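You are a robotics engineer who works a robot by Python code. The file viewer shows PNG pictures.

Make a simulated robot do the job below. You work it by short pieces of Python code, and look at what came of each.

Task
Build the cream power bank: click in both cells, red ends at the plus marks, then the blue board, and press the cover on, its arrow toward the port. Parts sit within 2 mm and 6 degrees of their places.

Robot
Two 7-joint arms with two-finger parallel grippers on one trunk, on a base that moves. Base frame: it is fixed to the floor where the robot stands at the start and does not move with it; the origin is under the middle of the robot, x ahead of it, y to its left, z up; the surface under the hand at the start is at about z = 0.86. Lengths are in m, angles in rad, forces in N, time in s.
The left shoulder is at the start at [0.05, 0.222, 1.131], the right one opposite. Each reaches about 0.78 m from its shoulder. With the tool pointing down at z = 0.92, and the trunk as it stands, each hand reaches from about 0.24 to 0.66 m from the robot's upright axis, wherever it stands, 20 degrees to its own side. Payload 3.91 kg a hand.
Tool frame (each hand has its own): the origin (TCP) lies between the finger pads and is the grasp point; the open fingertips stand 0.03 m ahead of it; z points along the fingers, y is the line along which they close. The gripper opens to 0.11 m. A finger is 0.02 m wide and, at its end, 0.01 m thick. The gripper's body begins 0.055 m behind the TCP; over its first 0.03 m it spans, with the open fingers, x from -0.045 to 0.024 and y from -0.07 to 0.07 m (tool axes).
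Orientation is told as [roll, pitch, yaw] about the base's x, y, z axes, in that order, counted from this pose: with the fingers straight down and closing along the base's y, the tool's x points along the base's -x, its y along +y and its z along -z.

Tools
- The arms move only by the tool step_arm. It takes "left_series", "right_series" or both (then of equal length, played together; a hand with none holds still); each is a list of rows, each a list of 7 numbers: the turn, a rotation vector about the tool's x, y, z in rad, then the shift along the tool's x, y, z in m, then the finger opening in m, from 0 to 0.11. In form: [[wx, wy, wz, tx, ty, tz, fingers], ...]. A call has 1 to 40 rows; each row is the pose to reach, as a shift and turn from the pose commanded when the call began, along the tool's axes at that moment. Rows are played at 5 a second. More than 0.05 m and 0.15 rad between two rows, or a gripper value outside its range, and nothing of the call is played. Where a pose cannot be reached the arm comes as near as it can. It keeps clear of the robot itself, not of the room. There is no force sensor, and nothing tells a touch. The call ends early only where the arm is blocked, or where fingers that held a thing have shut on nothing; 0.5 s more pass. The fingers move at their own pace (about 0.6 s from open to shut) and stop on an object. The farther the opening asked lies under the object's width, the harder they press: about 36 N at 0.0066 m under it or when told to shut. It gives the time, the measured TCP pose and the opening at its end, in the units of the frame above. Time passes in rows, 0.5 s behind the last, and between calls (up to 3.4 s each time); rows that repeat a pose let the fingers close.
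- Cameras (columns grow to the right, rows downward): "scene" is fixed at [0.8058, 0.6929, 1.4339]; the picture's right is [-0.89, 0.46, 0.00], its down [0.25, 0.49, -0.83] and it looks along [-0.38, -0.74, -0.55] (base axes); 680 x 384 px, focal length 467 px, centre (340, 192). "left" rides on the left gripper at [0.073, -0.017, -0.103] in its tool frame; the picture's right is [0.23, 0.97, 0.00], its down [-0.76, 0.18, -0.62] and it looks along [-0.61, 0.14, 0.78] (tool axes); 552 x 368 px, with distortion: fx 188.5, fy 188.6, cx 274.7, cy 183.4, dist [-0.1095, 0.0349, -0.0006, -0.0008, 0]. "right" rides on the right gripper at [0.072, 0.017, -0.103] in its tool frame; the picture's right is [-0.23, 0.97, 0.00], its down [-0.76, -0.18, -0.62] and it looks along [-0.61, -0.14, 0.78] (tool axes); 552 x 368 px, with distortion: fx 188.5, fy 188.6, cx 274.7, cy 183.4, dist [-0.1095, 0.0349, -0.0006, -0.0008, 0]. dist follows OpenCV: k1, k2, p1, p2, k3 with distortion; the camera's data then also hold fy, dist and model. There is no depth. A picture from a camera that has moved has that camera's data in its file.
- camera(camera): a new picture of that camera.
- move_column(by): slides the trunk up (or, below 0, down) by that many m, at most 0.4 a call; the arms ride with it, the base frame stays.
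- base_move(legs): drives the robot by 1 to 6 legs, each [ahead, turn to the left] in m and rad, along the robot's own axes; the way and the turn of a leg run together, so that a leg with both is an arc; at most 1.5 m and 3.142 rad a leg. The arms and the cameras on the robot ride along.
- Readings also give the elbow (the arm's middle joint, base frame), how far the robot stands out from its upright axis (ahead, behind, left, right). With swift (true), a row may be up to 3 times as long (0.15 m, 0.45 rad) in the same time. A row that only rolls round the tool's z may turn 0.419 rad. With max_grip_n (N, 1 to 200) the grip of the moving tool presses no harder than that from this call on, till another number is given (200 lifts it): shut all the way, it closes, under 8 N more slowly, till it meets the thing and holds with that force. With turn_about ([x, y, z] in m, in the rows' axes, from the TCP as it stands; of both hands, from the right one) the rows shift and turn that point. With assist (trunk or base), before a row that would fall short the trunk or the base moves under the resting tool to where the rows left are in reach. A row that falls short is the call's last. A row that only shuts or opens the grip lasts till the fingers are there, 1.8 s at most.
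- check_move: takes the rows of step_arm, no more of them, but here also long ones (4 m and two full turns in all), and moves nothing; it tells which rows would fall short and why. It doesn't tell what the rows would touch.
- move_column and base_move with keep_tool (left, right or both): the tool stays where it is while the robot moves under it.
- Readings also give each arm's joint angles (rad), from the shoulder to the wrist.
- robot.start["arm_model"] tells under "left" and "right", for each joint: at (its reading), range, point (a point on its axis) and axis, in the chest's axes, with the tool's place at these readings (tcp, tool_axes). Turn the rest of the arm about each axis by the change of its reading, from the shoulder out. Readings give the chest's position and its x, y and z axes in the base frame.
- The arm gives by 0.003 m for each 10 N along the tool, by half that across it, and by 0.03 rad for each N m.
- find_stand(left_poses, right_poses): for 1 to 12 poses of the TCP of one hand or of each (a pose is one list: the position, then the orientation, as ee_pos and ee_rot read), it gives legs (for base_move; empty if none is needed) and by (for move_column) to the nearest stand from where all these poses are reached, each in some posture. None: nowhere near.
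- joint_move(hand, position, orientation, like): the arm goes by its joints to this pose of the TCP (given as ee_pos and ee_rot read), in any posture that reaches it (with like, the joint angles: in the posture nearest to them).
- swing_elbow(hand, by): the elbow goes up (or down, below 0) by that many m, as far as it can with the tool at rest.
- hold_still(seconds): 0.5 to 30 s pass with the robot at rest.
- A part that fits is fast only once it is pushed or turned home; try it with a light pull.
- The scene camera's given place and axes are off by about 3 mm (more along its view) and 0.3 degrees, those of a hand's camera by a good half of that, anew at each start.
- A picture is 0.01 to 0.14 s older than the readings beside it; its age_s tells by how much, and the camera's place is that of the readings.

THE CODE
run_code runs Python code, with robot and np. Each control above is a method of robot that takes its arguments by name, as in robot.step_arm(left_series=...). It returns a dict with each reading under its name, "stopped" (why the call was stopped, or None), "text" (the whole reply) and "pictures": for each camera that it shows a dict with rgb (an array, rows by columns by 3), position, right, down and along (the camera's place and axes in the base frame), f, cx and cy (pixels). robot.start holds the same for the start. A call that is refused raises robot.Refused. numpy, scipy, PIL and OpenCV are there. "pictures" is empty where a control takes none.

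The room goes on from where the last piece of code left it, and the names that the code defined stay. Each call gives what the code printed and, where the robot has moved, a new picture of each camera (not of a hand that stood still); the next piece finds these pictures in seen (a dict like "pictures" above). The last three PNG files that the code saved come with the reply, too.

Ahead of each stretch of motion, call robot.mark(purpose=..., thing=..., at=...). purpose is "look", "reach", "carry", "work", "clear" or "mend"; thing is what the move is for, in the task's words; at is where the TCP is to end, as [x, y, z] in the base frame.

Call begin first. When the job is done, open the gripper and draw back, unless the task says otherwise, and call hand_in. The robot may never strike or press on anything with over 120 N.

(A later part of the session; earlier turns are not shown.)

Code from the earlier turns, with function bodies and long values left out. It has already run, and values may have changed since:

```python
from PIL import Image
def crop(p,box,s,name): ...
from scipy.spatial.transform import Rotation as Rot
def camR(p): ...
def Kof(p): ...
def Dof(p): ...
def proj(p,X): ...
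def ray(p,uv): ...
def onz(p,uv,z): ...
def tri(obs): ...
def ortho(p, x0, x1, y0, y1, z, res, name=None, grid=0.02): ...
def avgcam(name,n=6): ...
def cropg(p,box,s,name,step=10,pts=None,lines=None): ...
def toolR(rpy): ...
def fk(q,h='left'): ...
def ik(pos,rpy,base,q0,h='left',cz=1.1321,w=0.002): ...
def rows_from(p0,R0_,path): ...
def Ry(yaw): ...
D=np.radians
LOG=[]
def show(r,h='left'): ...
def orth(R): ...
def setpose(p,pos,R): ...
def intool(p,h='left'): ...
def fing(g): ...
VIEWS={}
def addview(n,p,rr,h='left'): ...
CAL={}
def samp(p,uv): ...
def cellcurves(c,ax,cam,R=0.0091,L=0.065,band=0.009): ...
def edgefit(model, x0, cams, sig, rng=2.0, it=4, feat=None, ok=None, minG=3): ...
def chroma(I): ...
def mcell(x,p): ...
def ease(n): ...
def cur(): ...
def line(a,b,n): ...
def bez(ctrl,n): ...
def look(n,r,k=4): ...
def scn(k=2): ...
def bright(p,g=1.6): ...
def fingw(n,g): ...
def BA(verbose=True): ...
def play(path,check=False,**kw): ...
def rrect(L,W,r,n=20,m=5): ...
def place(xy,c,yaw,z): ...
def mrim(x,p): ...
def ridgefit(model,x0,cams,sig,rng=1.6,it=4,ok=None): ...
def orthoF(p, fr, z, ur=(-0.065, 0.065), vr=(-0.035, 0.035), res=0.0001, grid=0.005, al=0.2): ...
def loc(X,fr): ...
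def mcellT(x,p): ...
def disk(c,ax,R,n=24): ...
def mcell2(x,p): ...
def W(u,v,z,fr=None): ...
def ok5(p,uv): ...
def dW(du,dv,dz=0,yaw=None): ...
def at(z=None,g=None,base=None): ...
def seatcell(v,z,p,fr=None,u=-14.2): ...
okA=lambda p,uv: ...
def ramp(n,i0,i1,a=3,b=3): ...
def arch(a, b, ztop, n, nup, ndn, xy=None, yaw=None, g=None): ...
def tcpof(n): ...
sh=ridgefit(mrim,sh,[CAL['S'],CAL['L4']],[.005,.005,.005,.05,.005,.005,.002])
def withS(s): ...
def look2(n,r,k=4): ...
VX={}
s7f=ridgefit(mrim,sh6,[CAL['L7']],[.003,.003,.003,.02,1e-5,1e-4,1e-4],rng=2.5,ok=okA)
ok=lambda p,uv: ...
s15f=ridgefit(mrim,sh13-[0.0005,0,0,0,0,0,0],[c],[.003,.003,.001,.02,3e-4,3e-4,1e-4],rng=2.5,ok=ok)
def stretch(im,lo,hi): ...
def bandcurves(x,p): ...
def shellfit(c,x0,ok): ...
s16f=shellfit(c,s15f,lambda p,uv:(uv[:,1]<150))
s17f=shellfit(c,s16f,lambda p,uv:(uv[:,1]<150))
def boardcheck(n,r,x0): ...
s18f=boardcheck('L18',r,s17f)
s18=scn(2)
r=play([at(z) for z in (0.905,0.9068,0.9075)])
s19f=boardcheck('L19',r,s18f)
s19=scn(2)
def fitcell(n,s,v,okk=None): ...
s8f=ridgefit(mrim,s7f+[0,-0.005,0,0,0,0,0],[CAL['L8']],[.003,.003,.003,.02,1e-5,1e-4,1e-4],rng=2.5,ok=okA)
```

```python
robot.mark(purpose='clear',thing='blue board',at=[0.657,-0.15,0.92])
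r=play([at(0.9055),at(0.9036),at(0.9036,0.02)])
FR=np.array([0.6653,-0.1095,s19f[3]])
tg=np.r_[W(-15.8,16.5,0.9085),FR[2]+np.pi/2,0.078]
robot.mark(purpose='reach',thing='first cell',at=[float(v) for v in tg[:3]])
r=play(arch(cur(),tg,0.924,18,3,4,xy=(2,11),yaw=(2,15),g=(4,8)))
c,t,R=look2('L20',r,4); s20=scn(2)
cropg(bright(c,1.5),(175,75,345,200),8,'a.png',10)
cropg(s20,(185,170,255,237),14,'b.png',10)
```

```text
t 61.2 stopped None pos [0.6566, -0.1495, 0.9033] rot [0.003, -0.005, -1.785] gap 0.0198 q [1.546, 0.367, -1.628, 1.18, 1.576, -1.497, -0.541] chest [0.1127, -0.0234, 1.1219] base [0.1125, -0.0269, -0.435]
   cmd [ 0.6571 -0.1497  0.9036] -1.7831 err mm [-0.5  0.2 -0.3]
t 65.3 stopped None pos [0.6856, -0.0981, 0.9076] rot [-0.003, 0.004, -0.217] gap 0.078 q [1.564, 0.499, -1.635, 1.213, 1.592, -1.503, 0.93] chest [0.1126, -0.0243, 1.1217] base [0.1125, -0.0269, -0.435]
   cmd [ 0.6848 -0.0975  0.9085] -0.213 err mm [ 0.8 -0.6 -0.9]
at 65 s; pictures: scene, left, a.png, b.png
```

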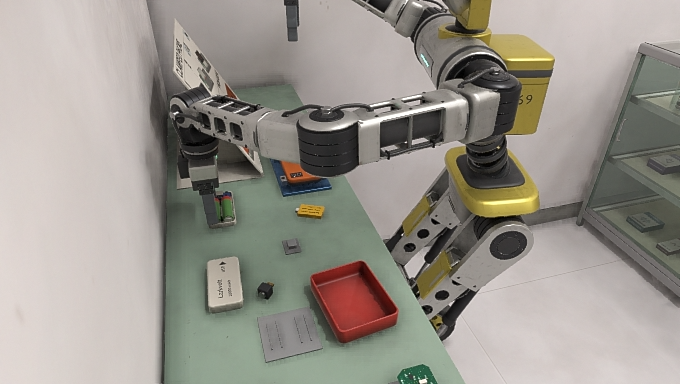

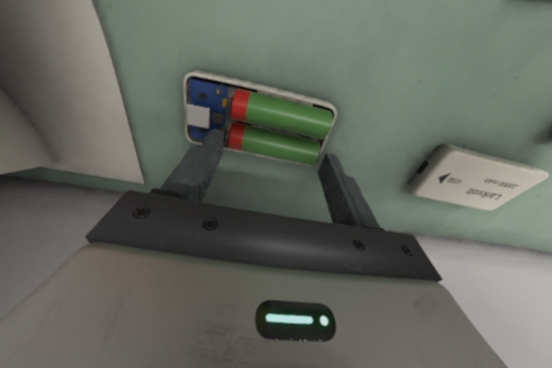

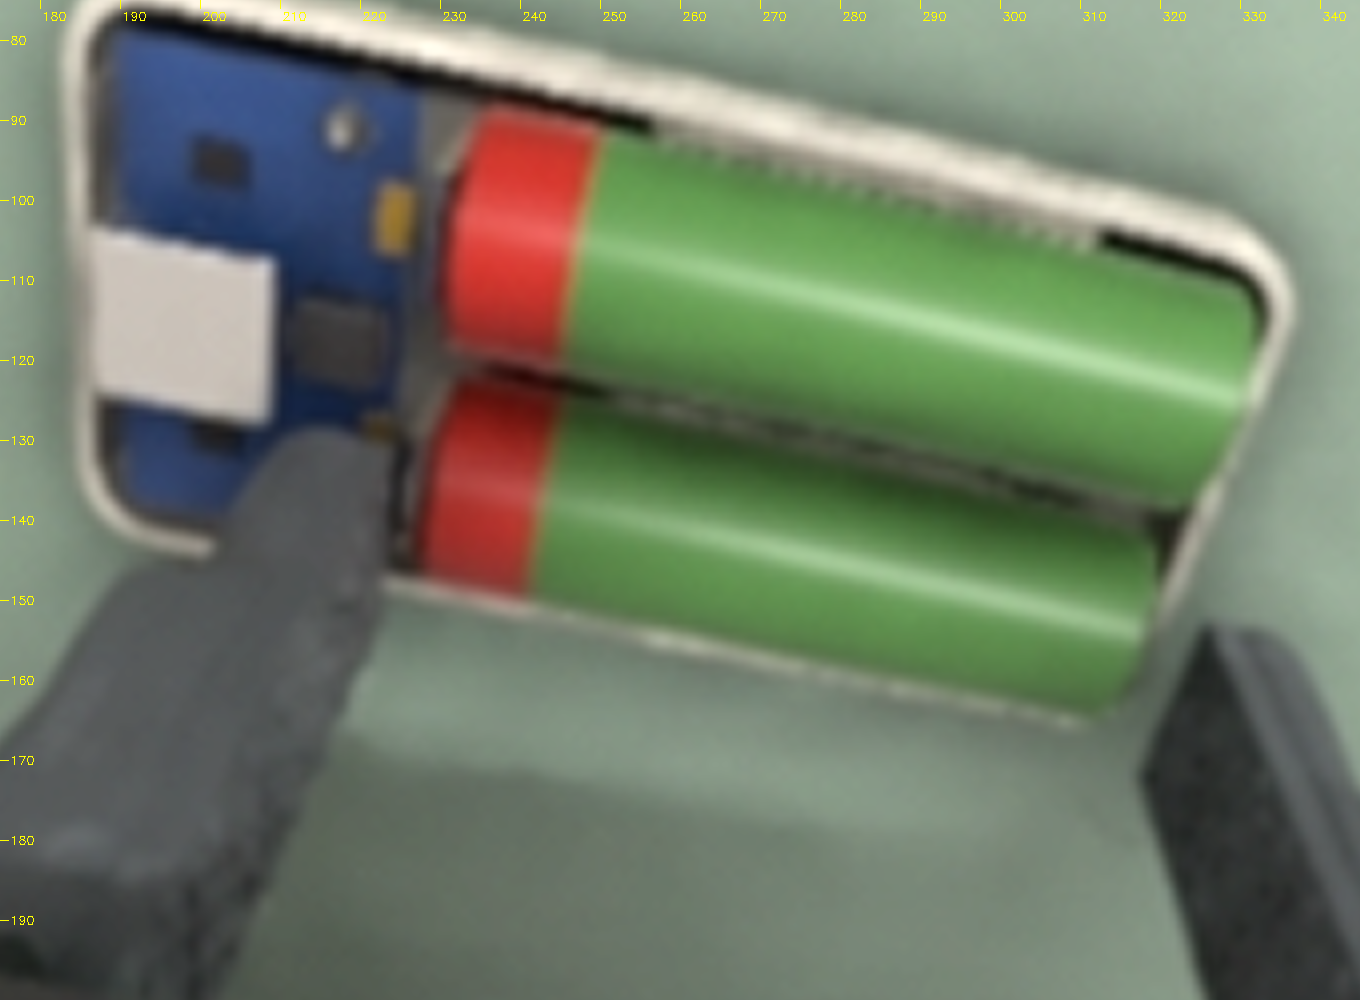

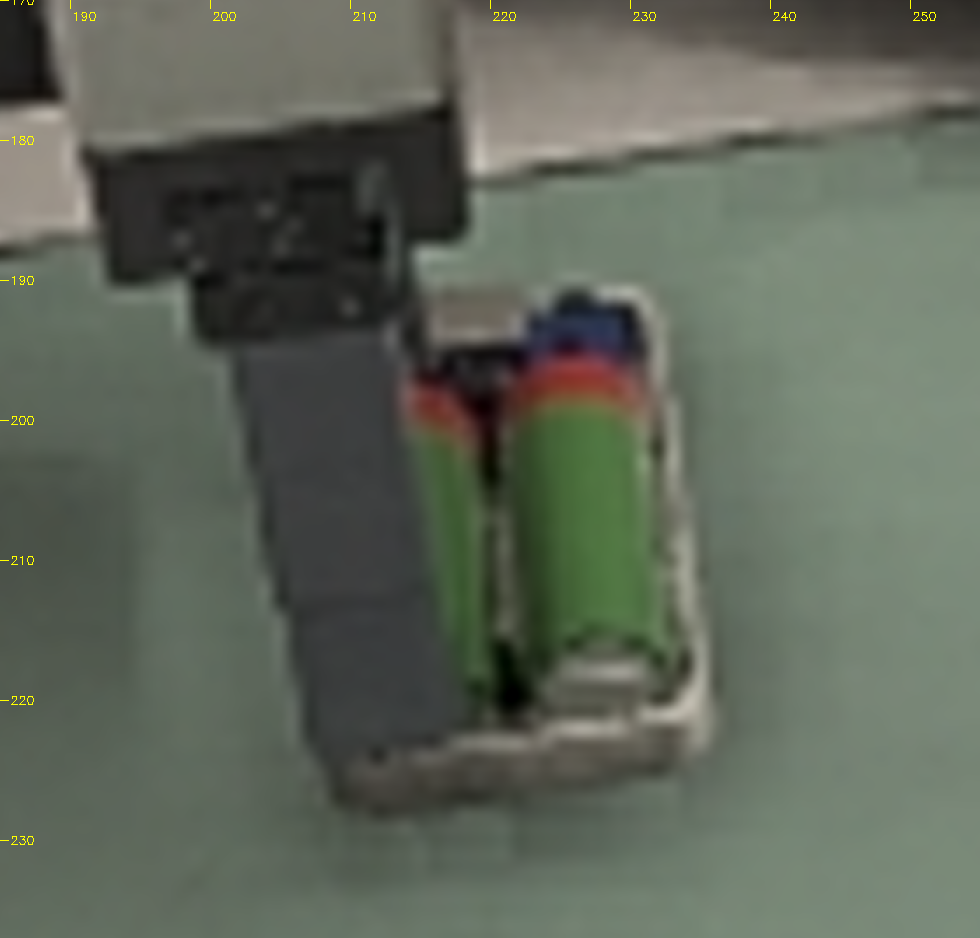

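```python
ok20=lambda p,uv:(uv[:,1]<0.17*(uv[:,0]-200)+128)|(uv[:,0]<200)
s20f=ridgefit(mrim,np.r_[FR[:2],0.872,FR[2],s19f[4:]],[c],[.003,.003,.002,.02,1e-4,1e-4,1e-4],rng=2.5,ok=ok20)
l=loc(t,s20f[[0,1,3]]);print(l,t[2]-s20f[2])
b=cur()+dW(-15.2-l[0],-1.0); b[2]=0.909
robot.mark(purpose='work',thing='first cell',at=[float(b[0]),float(b[1]),0.913])
r=play([at(None,0.0,b)],max_grip_n=25)
if r['left_finger_gap']<0.0705 and r['left_finger_gap']>0.067:
    r=play([at(0.911),at(0.913),at(0.9137)])
c,t,R=look2('L21',r,4); s21=scn(2)
s21f=ridgefit(mrim,s20f+[0,0,0.002,0,0,0,0],[c],[.003,.003,.004,.02,1e-4,1e-4,1e-4],rng=2.5,ok=ok20)
print(loc(t,s21f[[0,1,3]]),t[2]-s21f[2])
Image.fromarray(np.vstack([cropg(bright(CAL[n],1.5),(175,65,345,175),6.5,None) for n in ('L20','L21')])).save('a.png')
Image.fromarray(np.hstack([cropg(s,(195,175,245,237),14,None,10) for s in (s20,s21)])).save('b.png')
```

```text
n 83 med px 0.1 x [ 0.6647 -0.1108  0.8713 -1.7831  0.1096  0.0518  0.0077] -102.16555777380287
[-16.8  17.8 907.6] 0.03625698426404922
t 66.3 stopped None pos [0.6849, -0.0998, 0.9075] rot [-0.003, 0.004, -0.217] gap 0.0693 q [1.564, 0.496, -1.635, 1.211, 1.592, -1.503, 0.93] chest [0.1126, -0.0243, 1.1217] base [0.1125, -0.0269, -0.435]
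   cmd [ 0.6835 -0.0989  0.909 ] -0.213 err mm [ 1.4 -0.9 -1.5]
t 67.1 stopped None pos [0.6829, -0.0979, 0.9139] rot [-0.001, 0.004, -0.217] gap 0.0693 q [1.571, 0.501, -1.632, 1.22, 1.593, -1.513, 0.935] chest [0.1127, -0.0243, 1.1217] base [0.1125, -0.0269, -0.435]
   cmd [ 0.6835 -0.0989  0.9137] -0.213 err mm [-0.6  1.   0.2]
n 37 med px 0.15 x [ 0.6663 -0.1102  0.8755 -1.8227  0.1096  0.0519  0.0077] -104.43429411262923
[-16.   13.  913.9] 0.03844312943716954
at 67 s; pictures: scene, left, a.png, b.png
```

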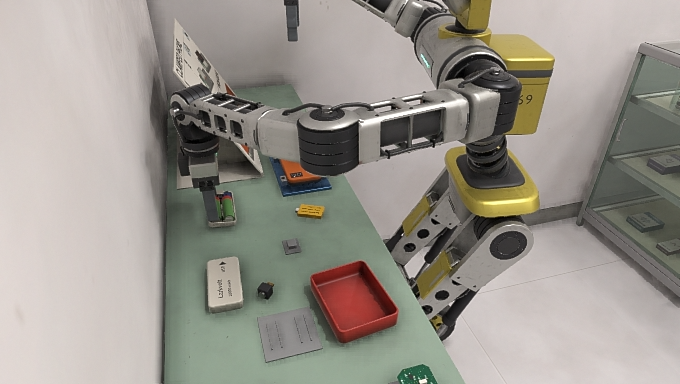

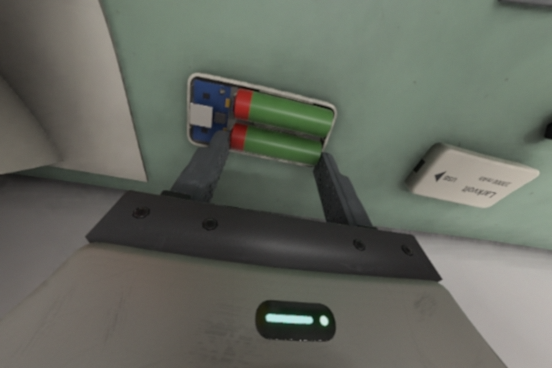

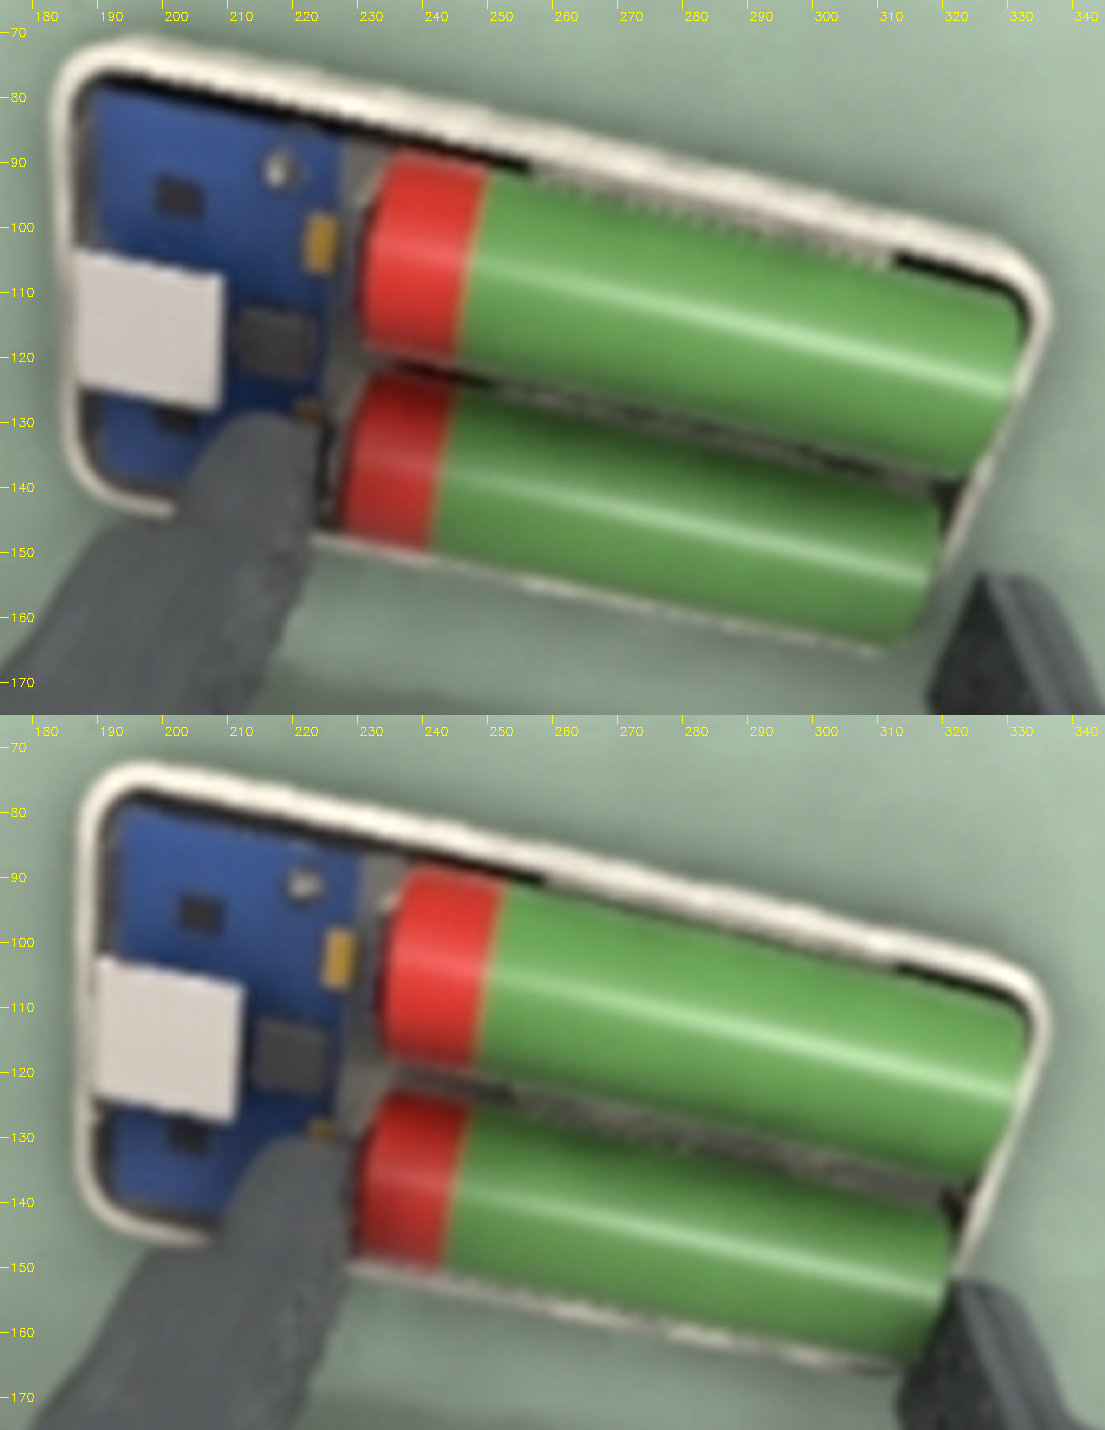

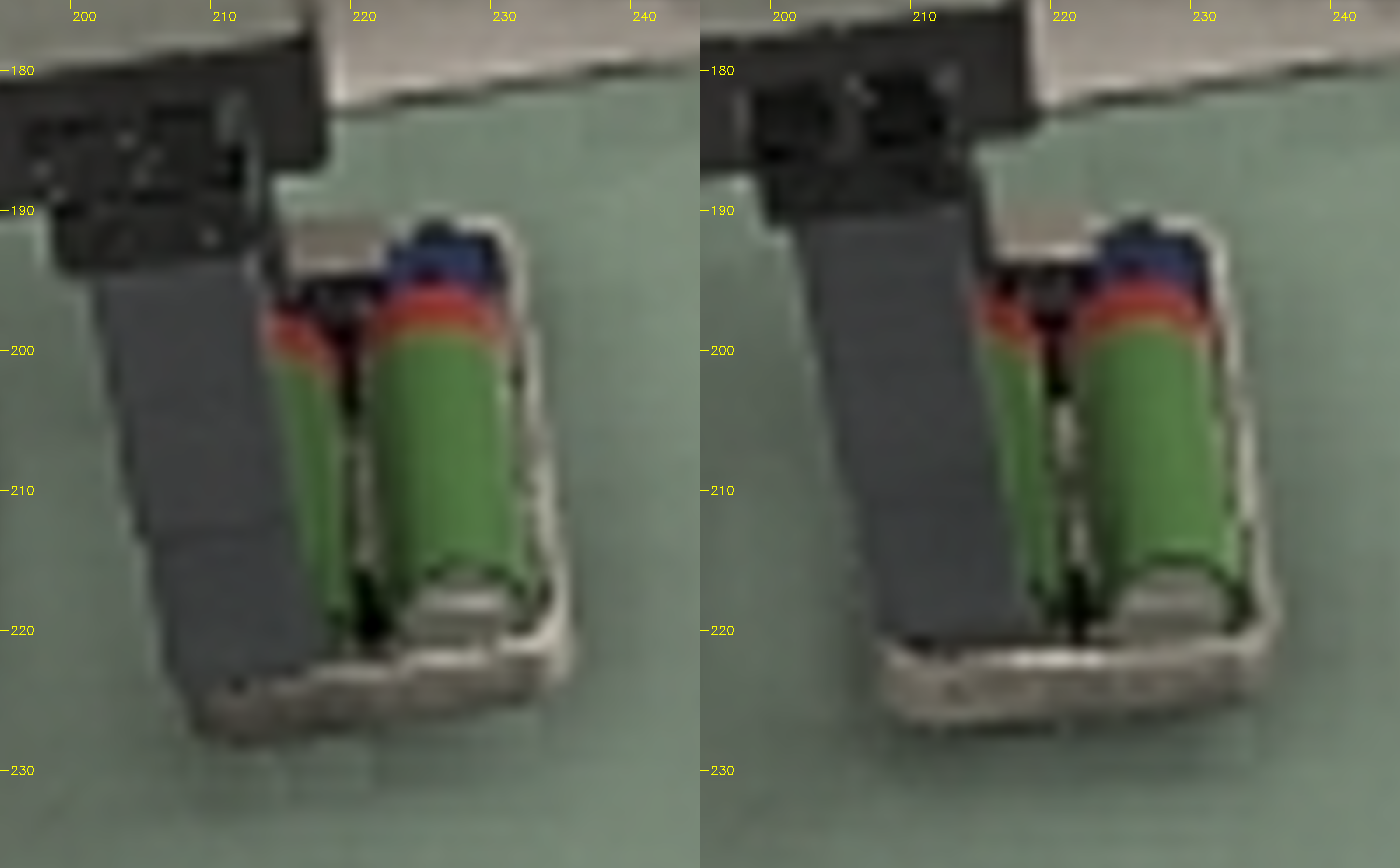

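```python
def T6(x): return Rot.from_euler('ZYX',x[3:6]).as_matrix(),x[:3]
def mrim6(x,p):
    R,t=T6(x); return [np.c_[c,np.zeros(len(c))]@R.T+t for c in rrect(0.1096,0.0518,0.0077)]
res={}
for n,x0 in (('L20',np.r_[s20f[:4],0,0]),('L21',np.r_[0.6632,-0.1102,0.8748,s20f[3],0,0.13])):
    c=CAL[n]
    x=ridgefit(mrim6,x0,[c],[.003,.003,.003,.02,.01,.05 if n=='L21' else 0.003],rng=3,ok=ok20,it=6)
    R,t=T6(x); cl=setpose(c,R.T@(c['position']-t),R.T@camR(c)); res[n]=cl
    print('  tcp in shell',R.T@(VX[n][2]+VX[n][3]@[0,0,0.03]-t))
    for v in (0.0124,-0.0124):
        y=edgefit(mcellT,[-0.0154,v,0.0016,0,.0105,.069,.01,0],[cl],[.003,.003,.003,.03,1e-3,1e-6,1e-3,1e-6],feat=chroma)
        print('   in tool',VX[n][3].T@(R@y[:3]+t-VX[n][2]))
Image.fromarray(np.vstack([orthoF(bright(res[n],1.4),np.zeros(3),0.0) for n in res])).save('a.png')
```

```text
n 83 med px 0.1 x [ 0.6647 -0.1107  0.8714 -1.7839 -0.0034  0.0014] -102.20722297676693
  tcp in shell [-0.0166  0.0177  0.0063]
n 82 med px 0.18 x [-0.0152  0.0123  0.0023 -0.0063  0.0097  0.069   0.01    0.    ]
   in tool [ 0.0053 -0.0015  0.034 ]
n 83 med px 0.2 x [-0.0152 -0.0121  0.0017 -0.0008  0.0102  0.069   0.01   -0.    ]
   in tool [ 0.0297 -0.0015  0.0347]
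n 83 med px 0.1 x [ 0.6627 -0.1092  0.876  -1.7797  0.0047  0.1265] -101.97068118260508
  tcp in shell [-0.0152  0.0181  0.0056]
n 83 med px 0.29 x [-0.0152  0.0126  0.0013 -0.0067  0.0099  0.069   0.0102  0.    ]
   in tool [ 0.0049 -0.      0.035 ]
n 83 med px 0.3 x [-0.0153 -0.0122  0.001  -0.002   0.0104  0.069   0.0102 -0.    ]
   in tool [ 0.0294 -0.0002  0.0386]
at 67 s; pictures: a.png
```

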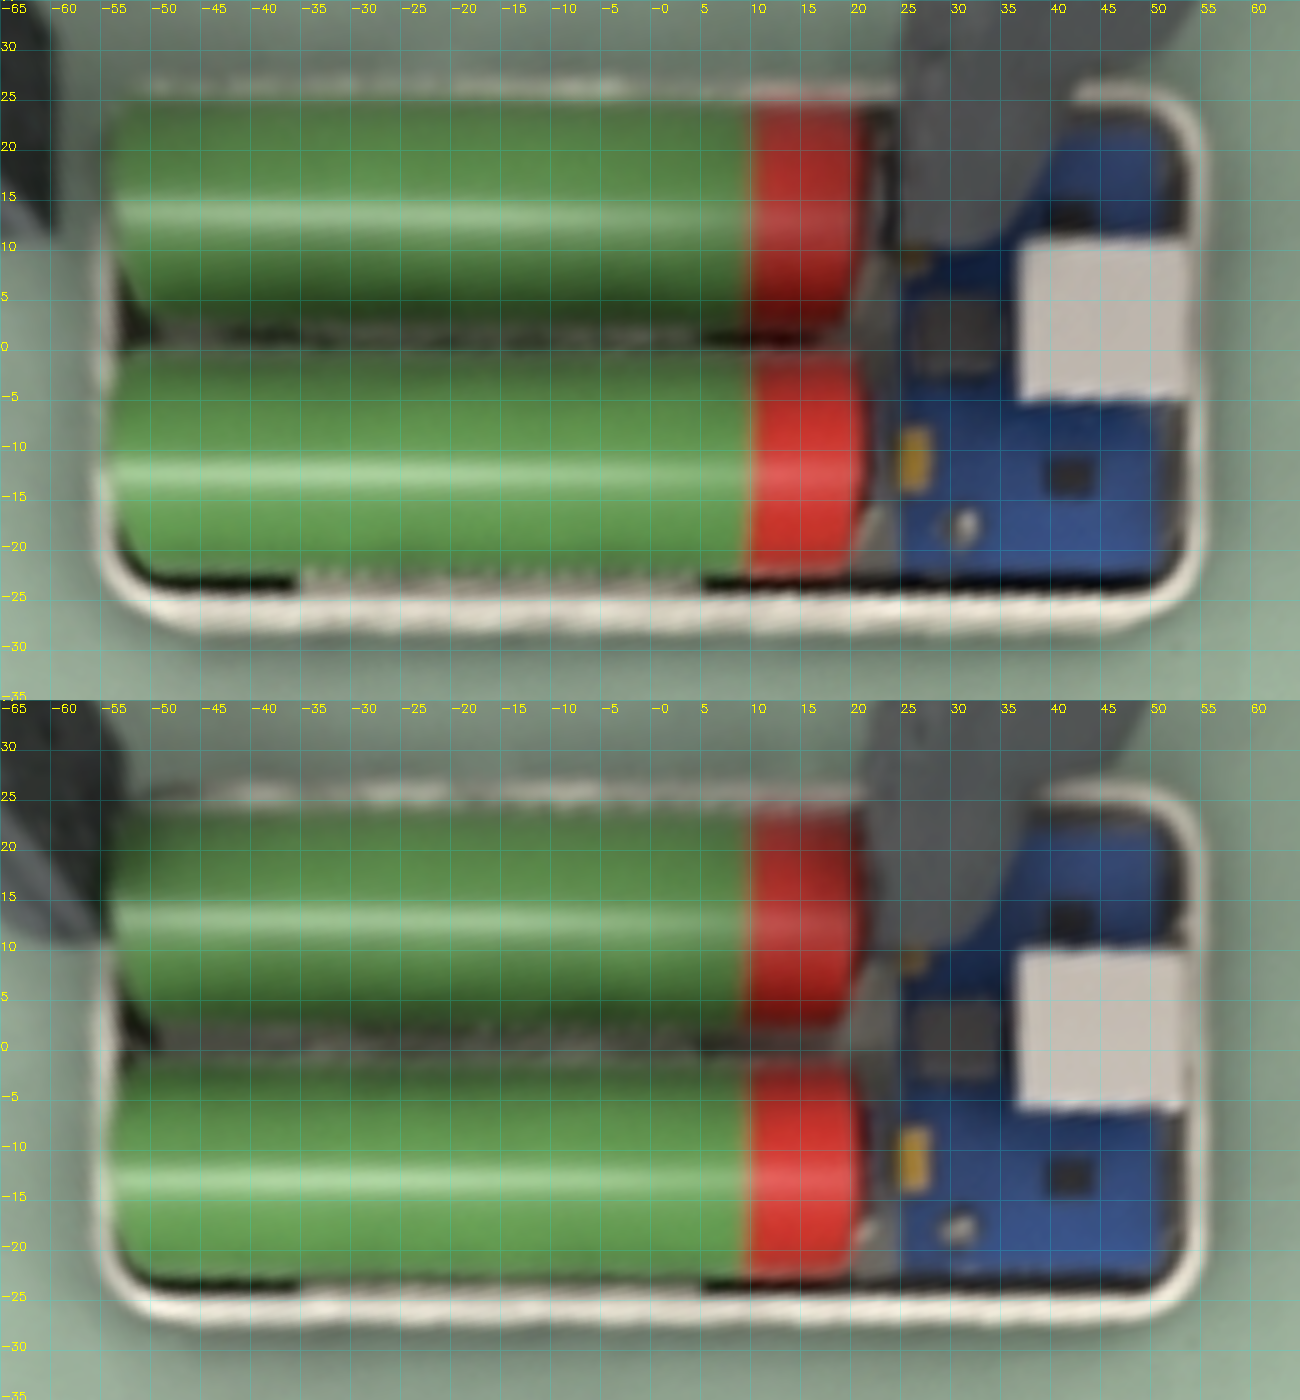

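```python
cv=edgefit(mrim,[0.718,0.101,0.876,D(-101.5),0.111,0.053,0.008],[CAL['S'],CAL['L4'],CAL['L1'],CAL['L10'],CAL['L2']],[.005,.005,.003,.05,.004,.004,.002],rng=2.5,it=6,feat=lambda I:I[...,:1])
print(np.degrees(cv[3]))
robot.mark(purpose='clear',thing='first cell',at=[0.6835,-0.099,0.93])
r=play([at(0.9115),at(0.9088),at(0.908),at(0.908,0.078)])
tg=np.r_[W(2,-0.5,0.925,cv[[0,1,3]]),cv[3],0.072]
print(tg)
if np.linalg.norm(cv[:2]-[0.718,0.101])<0.006:
    robot.mark(purpose='reach',thing='cover',at=[float(tg[0]),float(tg[1]),0.898])
    r=play(arch(cur(),tg,0.94,17,4,4,xy=(2,17),yaw=(2,15),g=(6,8)))
    c=look('L22',r,6); s22=scn(4)
    a=cropg(bright(c,1.1),(215,70,345,215),7,None,10,lines=mrim(cv,c))
    Image.fromarray(a).save('a.png')
    cropg(s22,(195,175,245,237),14,'b.png',10)
```

```text
n 603 med px 0.2 x [ 0.7172  0.1012  0.8761 -1.7899  0.1113  0.0534  0.0082]
-102.55465034088374
t 68.2 stopped None pos [0.6827, -0.0987, 0.9083] rot [-0.003, 0.005, -0.217] gap 0.0781 q [1.56, 0.497, -1.632, 1.216, 1.588, -1.504, 0.935] chest [0.1125, -0.0243, 1.1217] base [0.1125, -0.0269, -0.435]
   cmd [ 0.6835 -0.0989  0.908 ] -0.213 err mm [-0.8  0.2  0.3]
[ 0.7163  0.0994  0.925  -1.7899  0.072 ]
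t 71.9 stopped None pos [0.7169, 0.0991, 0.926] rot [-0.001, -0.001, -1.793] gap 0.0724 q [1.606, 1.007, -1.644, 1.424, 1.595, -1.531, -0.946] chest [0.1112, -0.025, 1.1223] base [0.1125, -0.0269, -0.435]
   cmd [0.7163 0.0994 0.925 ] -1.7899 err mm [ 0.6 -0.3  1. ]
at 72 s; pictures: scene, left, a.png, b.png
```

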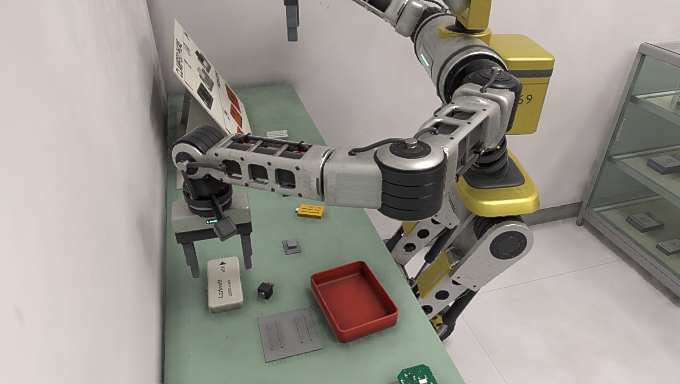

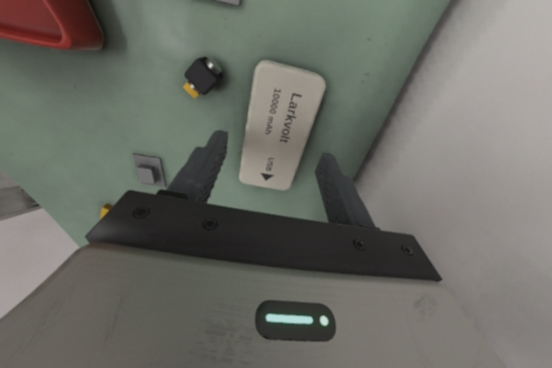

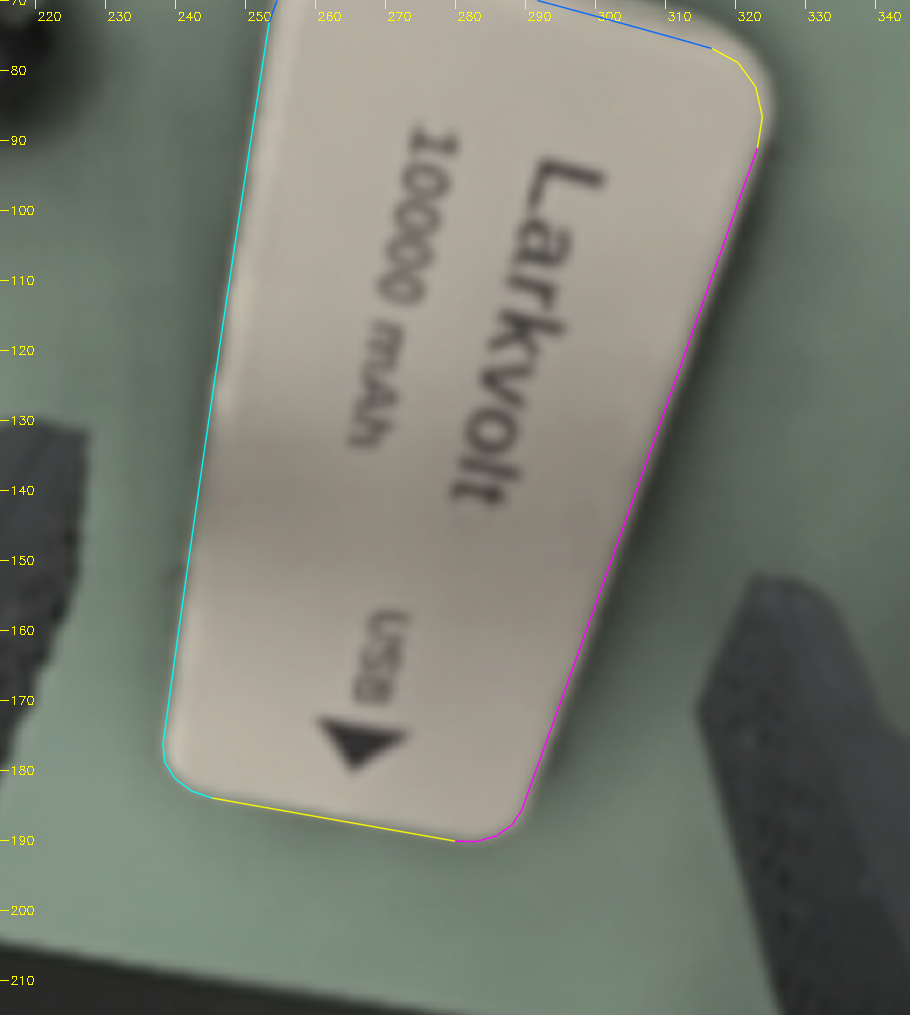

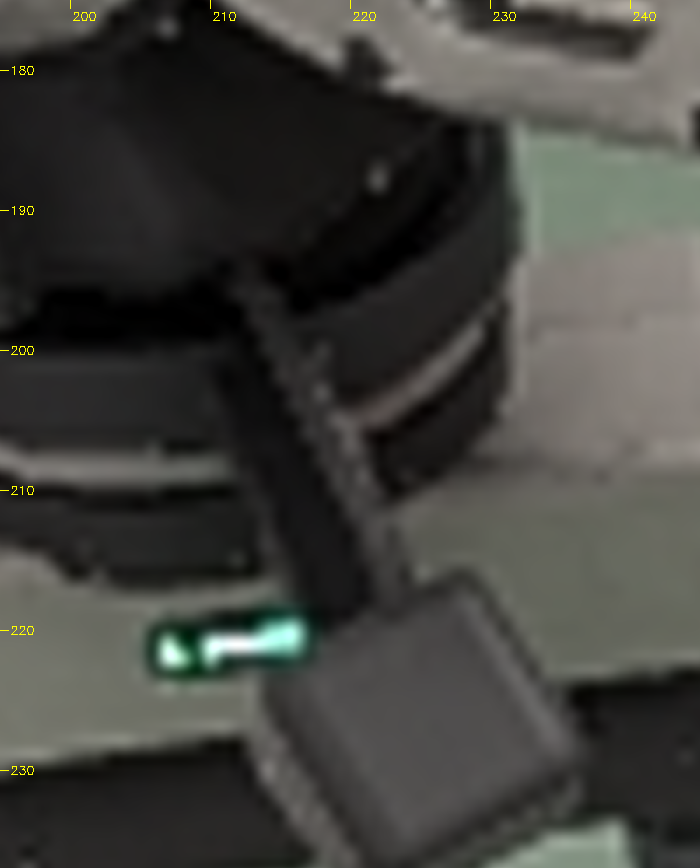

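```python
VX['L22']=VIEWS.pop('L22'); t,R=VX['L22'][2:]
def mcov(x,p): 
    c_=mrim(x,p); return [c_[i] for i in (0,1,2,4,5)]
cv2_=edgefit(mcov,cv,[c],[.003,.003,.0003,.02,1e-6,.002,.002],feat=lambda I:I[...,:1])
FC=cv2_[[0,1,3]]; l=loc(t,FC); print(l,np.degrees(FC[2]))
Image.fromarray(np.vstack([orthoF(bright(c,1.2),FC,z) for z in (0.876,0.8613)])).save('a.png')
tg=cur()+dW(0.5-l[0],-l[1],0,FC[2]); tg[2]=0.8968; tg[4]=0.066; tg[3]+=FC[2]-LOG[-1]['left_ee_rot'][2]
r=play(line(cur(),tg,6)+[at(None,0,tg)],max_grip_n=28)
c,t,R=look2('L23',r,6); s23=scn(2)
cropg(bright(c,1.2),(215,50,355,220),6.5,'b.png',10,lines=mrim(cv2_,c))
cropg(bright(s23,1.1),(190,240,260,320),13,'c.png',10)
```

```text
n 110 med px 0.09 x [ 0.7178  0.1018  0.8761 -1.7888  0.1113  0.0538  0.0084]
[  2.8  -0.3 926. ] -102.4928446240261
t 74.1 stopped None pos [0.7173, 0.1007, 0.8962] rot [0.0, 0.002, -1.783] gap 0.0532 q [1.546, 1.005, -1.651, 1.412, 1.573, -1.47, -0.944] chest [0.1112, -0.025, 1.1223] base [0.1125, -0.0269, -0.435]
   cmd [0.7171 0.1015 0.8968] -1.7858 err mm [ 0.2 -0.8 -0.6]
at 74 s; pictures: scene, left, a.png, b.png, c.png
```

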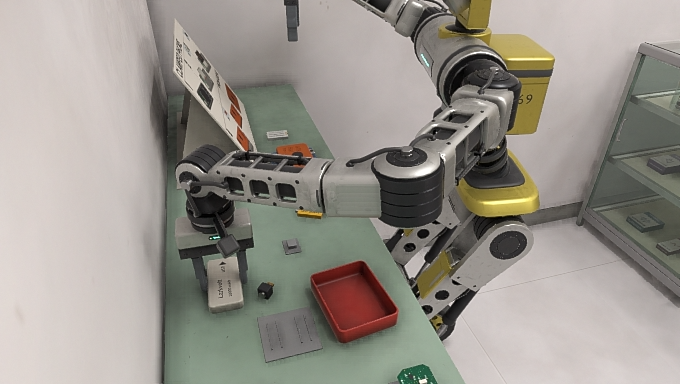

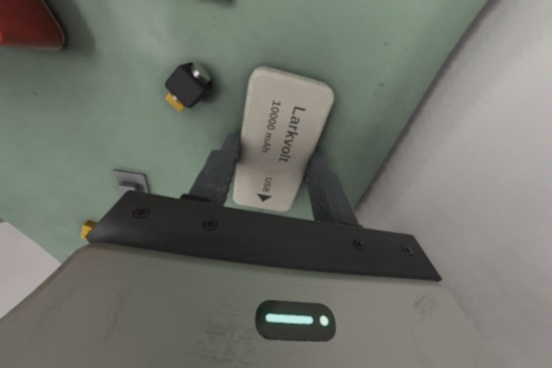

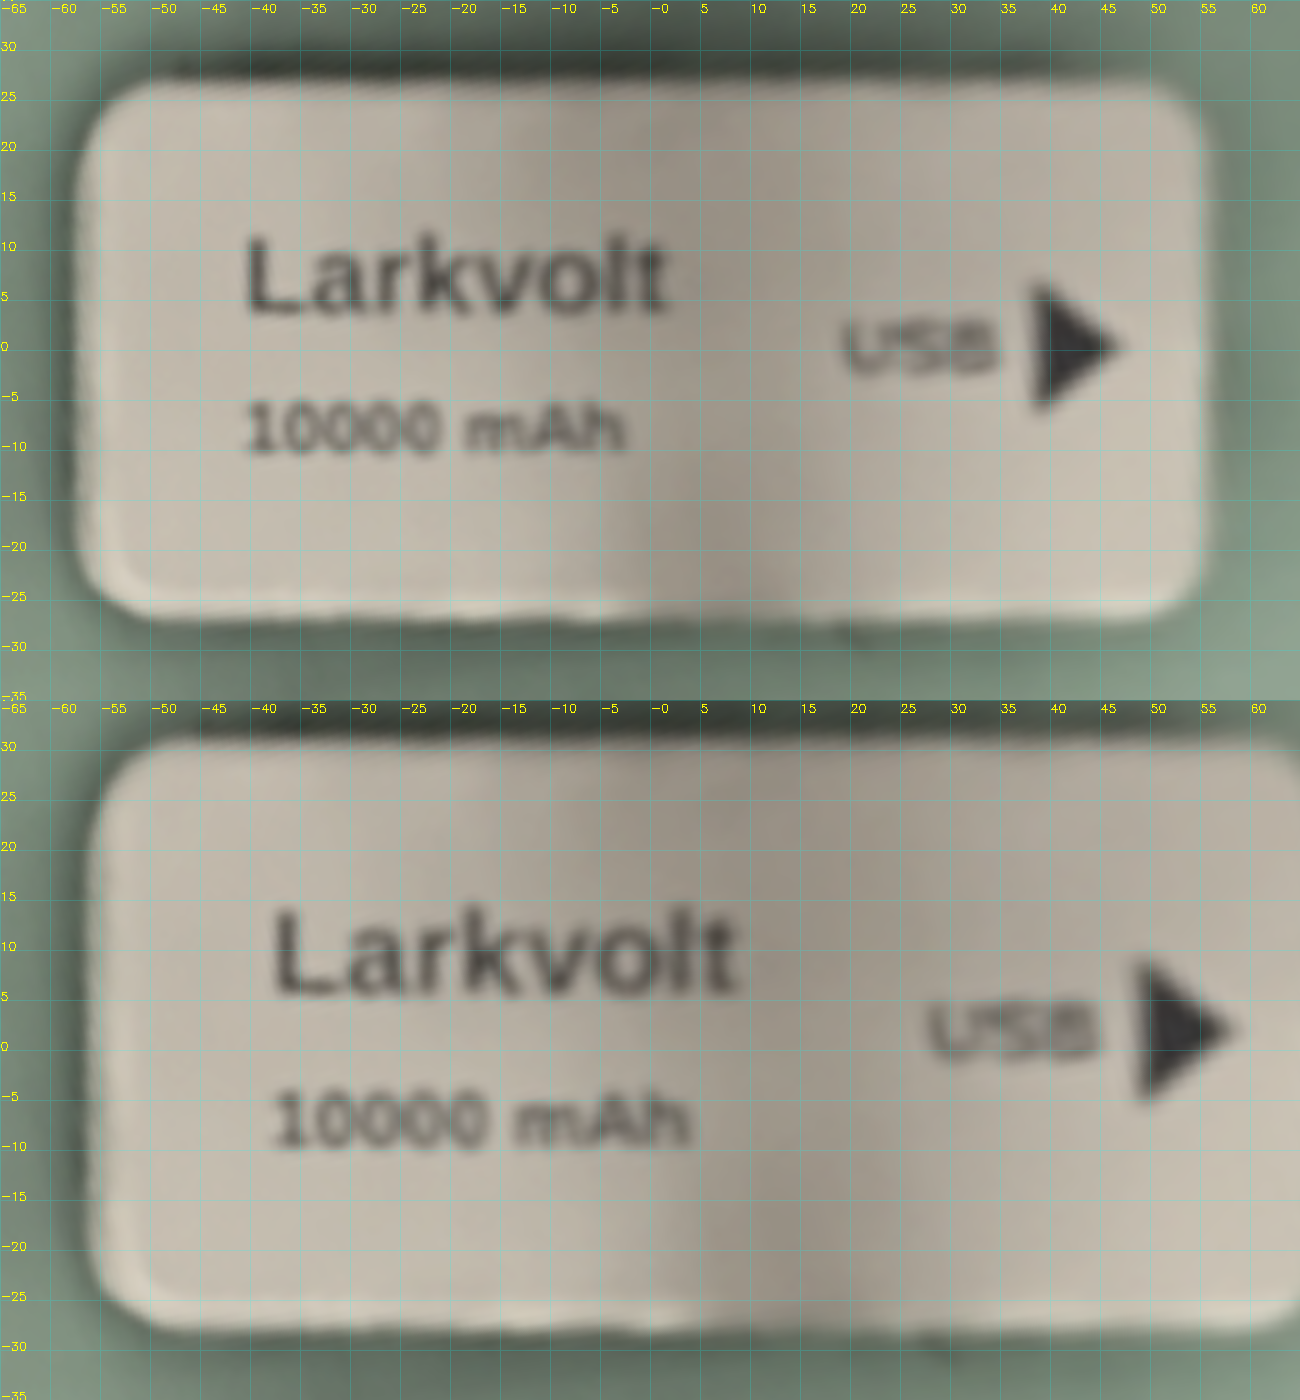

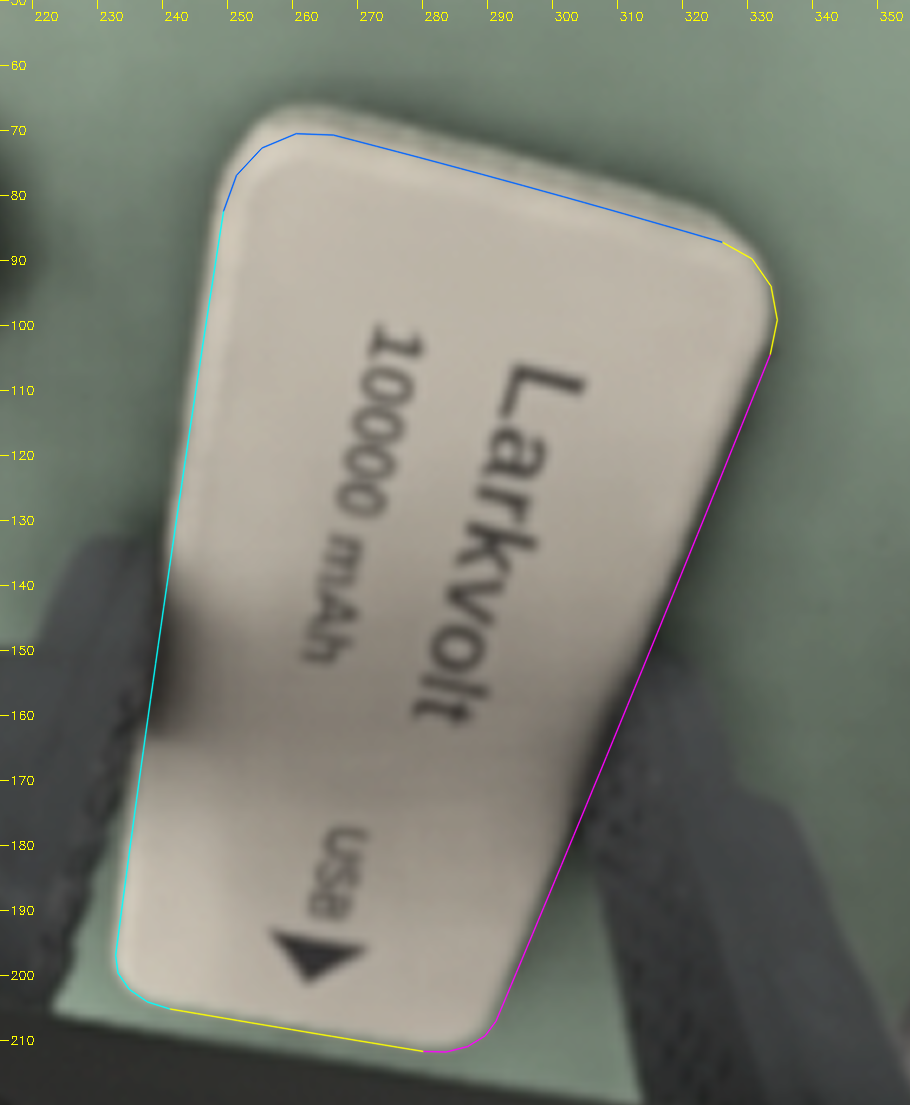

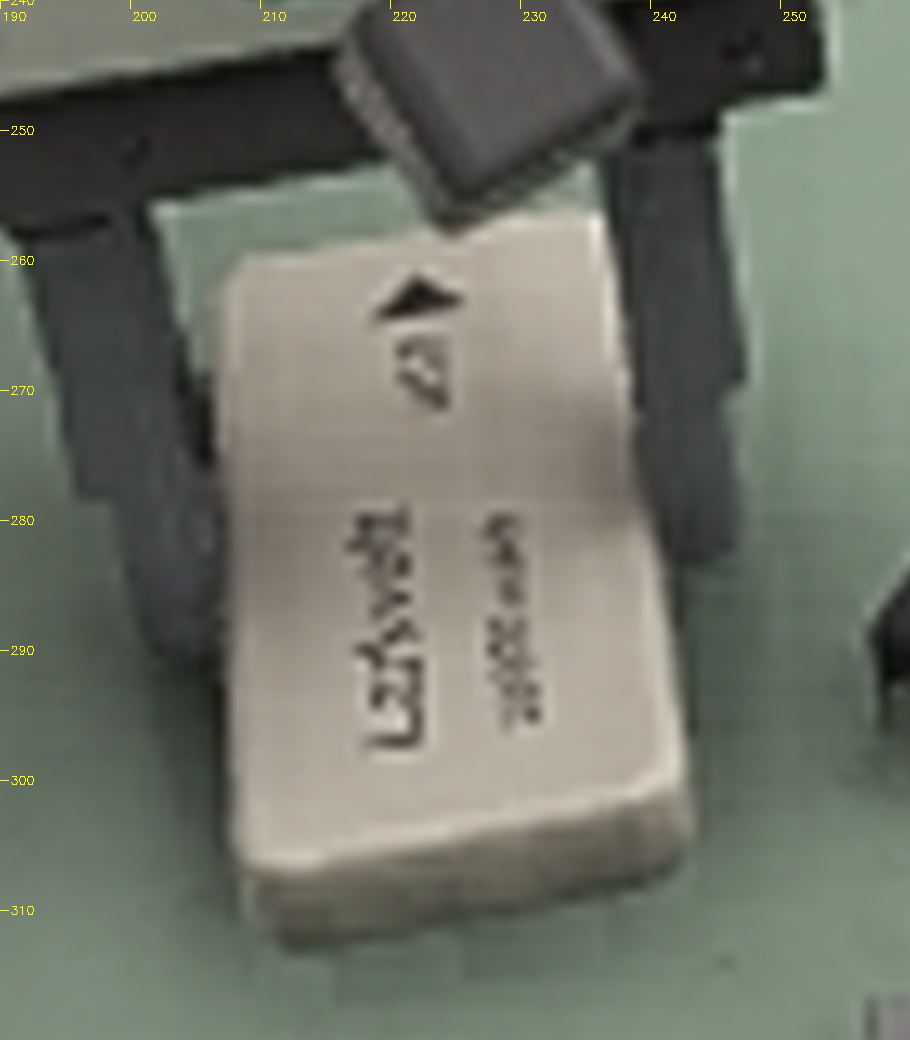

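```python
FR=np.array([0.6638,-0.1097,D(-102.1)])
tg=np.r_[W(4,-0.5,0.941),FR[2],0]
robot.mark(purpose='carry',thing='cover',at=[0.6636,-0.1105,0.9075])
r=play(arch(cur(),tg,0.945,14,6,4,xy=(2,14)))
c,t,R=look2('L24',r,8); s24=scn(6)
cropg(bright(c,1.2),(235,45,350,125),12,'a.png',10,lines=mrim(np.r_[FR[:2],0.872,FR[2],sh[4:]],c))
cropg(s24,(190,170,255,237),15,'b.png',10)
Rr=avgcam('right',4);cropg(bright(Rr,1.2),(350,80,450,165),12,'c.png',10)
```

```text
t 77.3 stopped None pos [0.6617, -0.1128, 0.94] rot [0.0, 0.002, -1.783] gap 0.0532 q [1.609, 0.482, -1.6, 1.285, 1.606, -1.571, -0.55] chest [0.1118, -0.0249, 1.1204] base [0.1125, -0.0269, -0.435]
   cmd [ 0.6625 -0.1135  0.941 ] -1.782 err mm [-0.8  0.7 -1. ]
at 77 s; pictures: scene, left, a.png, b.png, c.png
```

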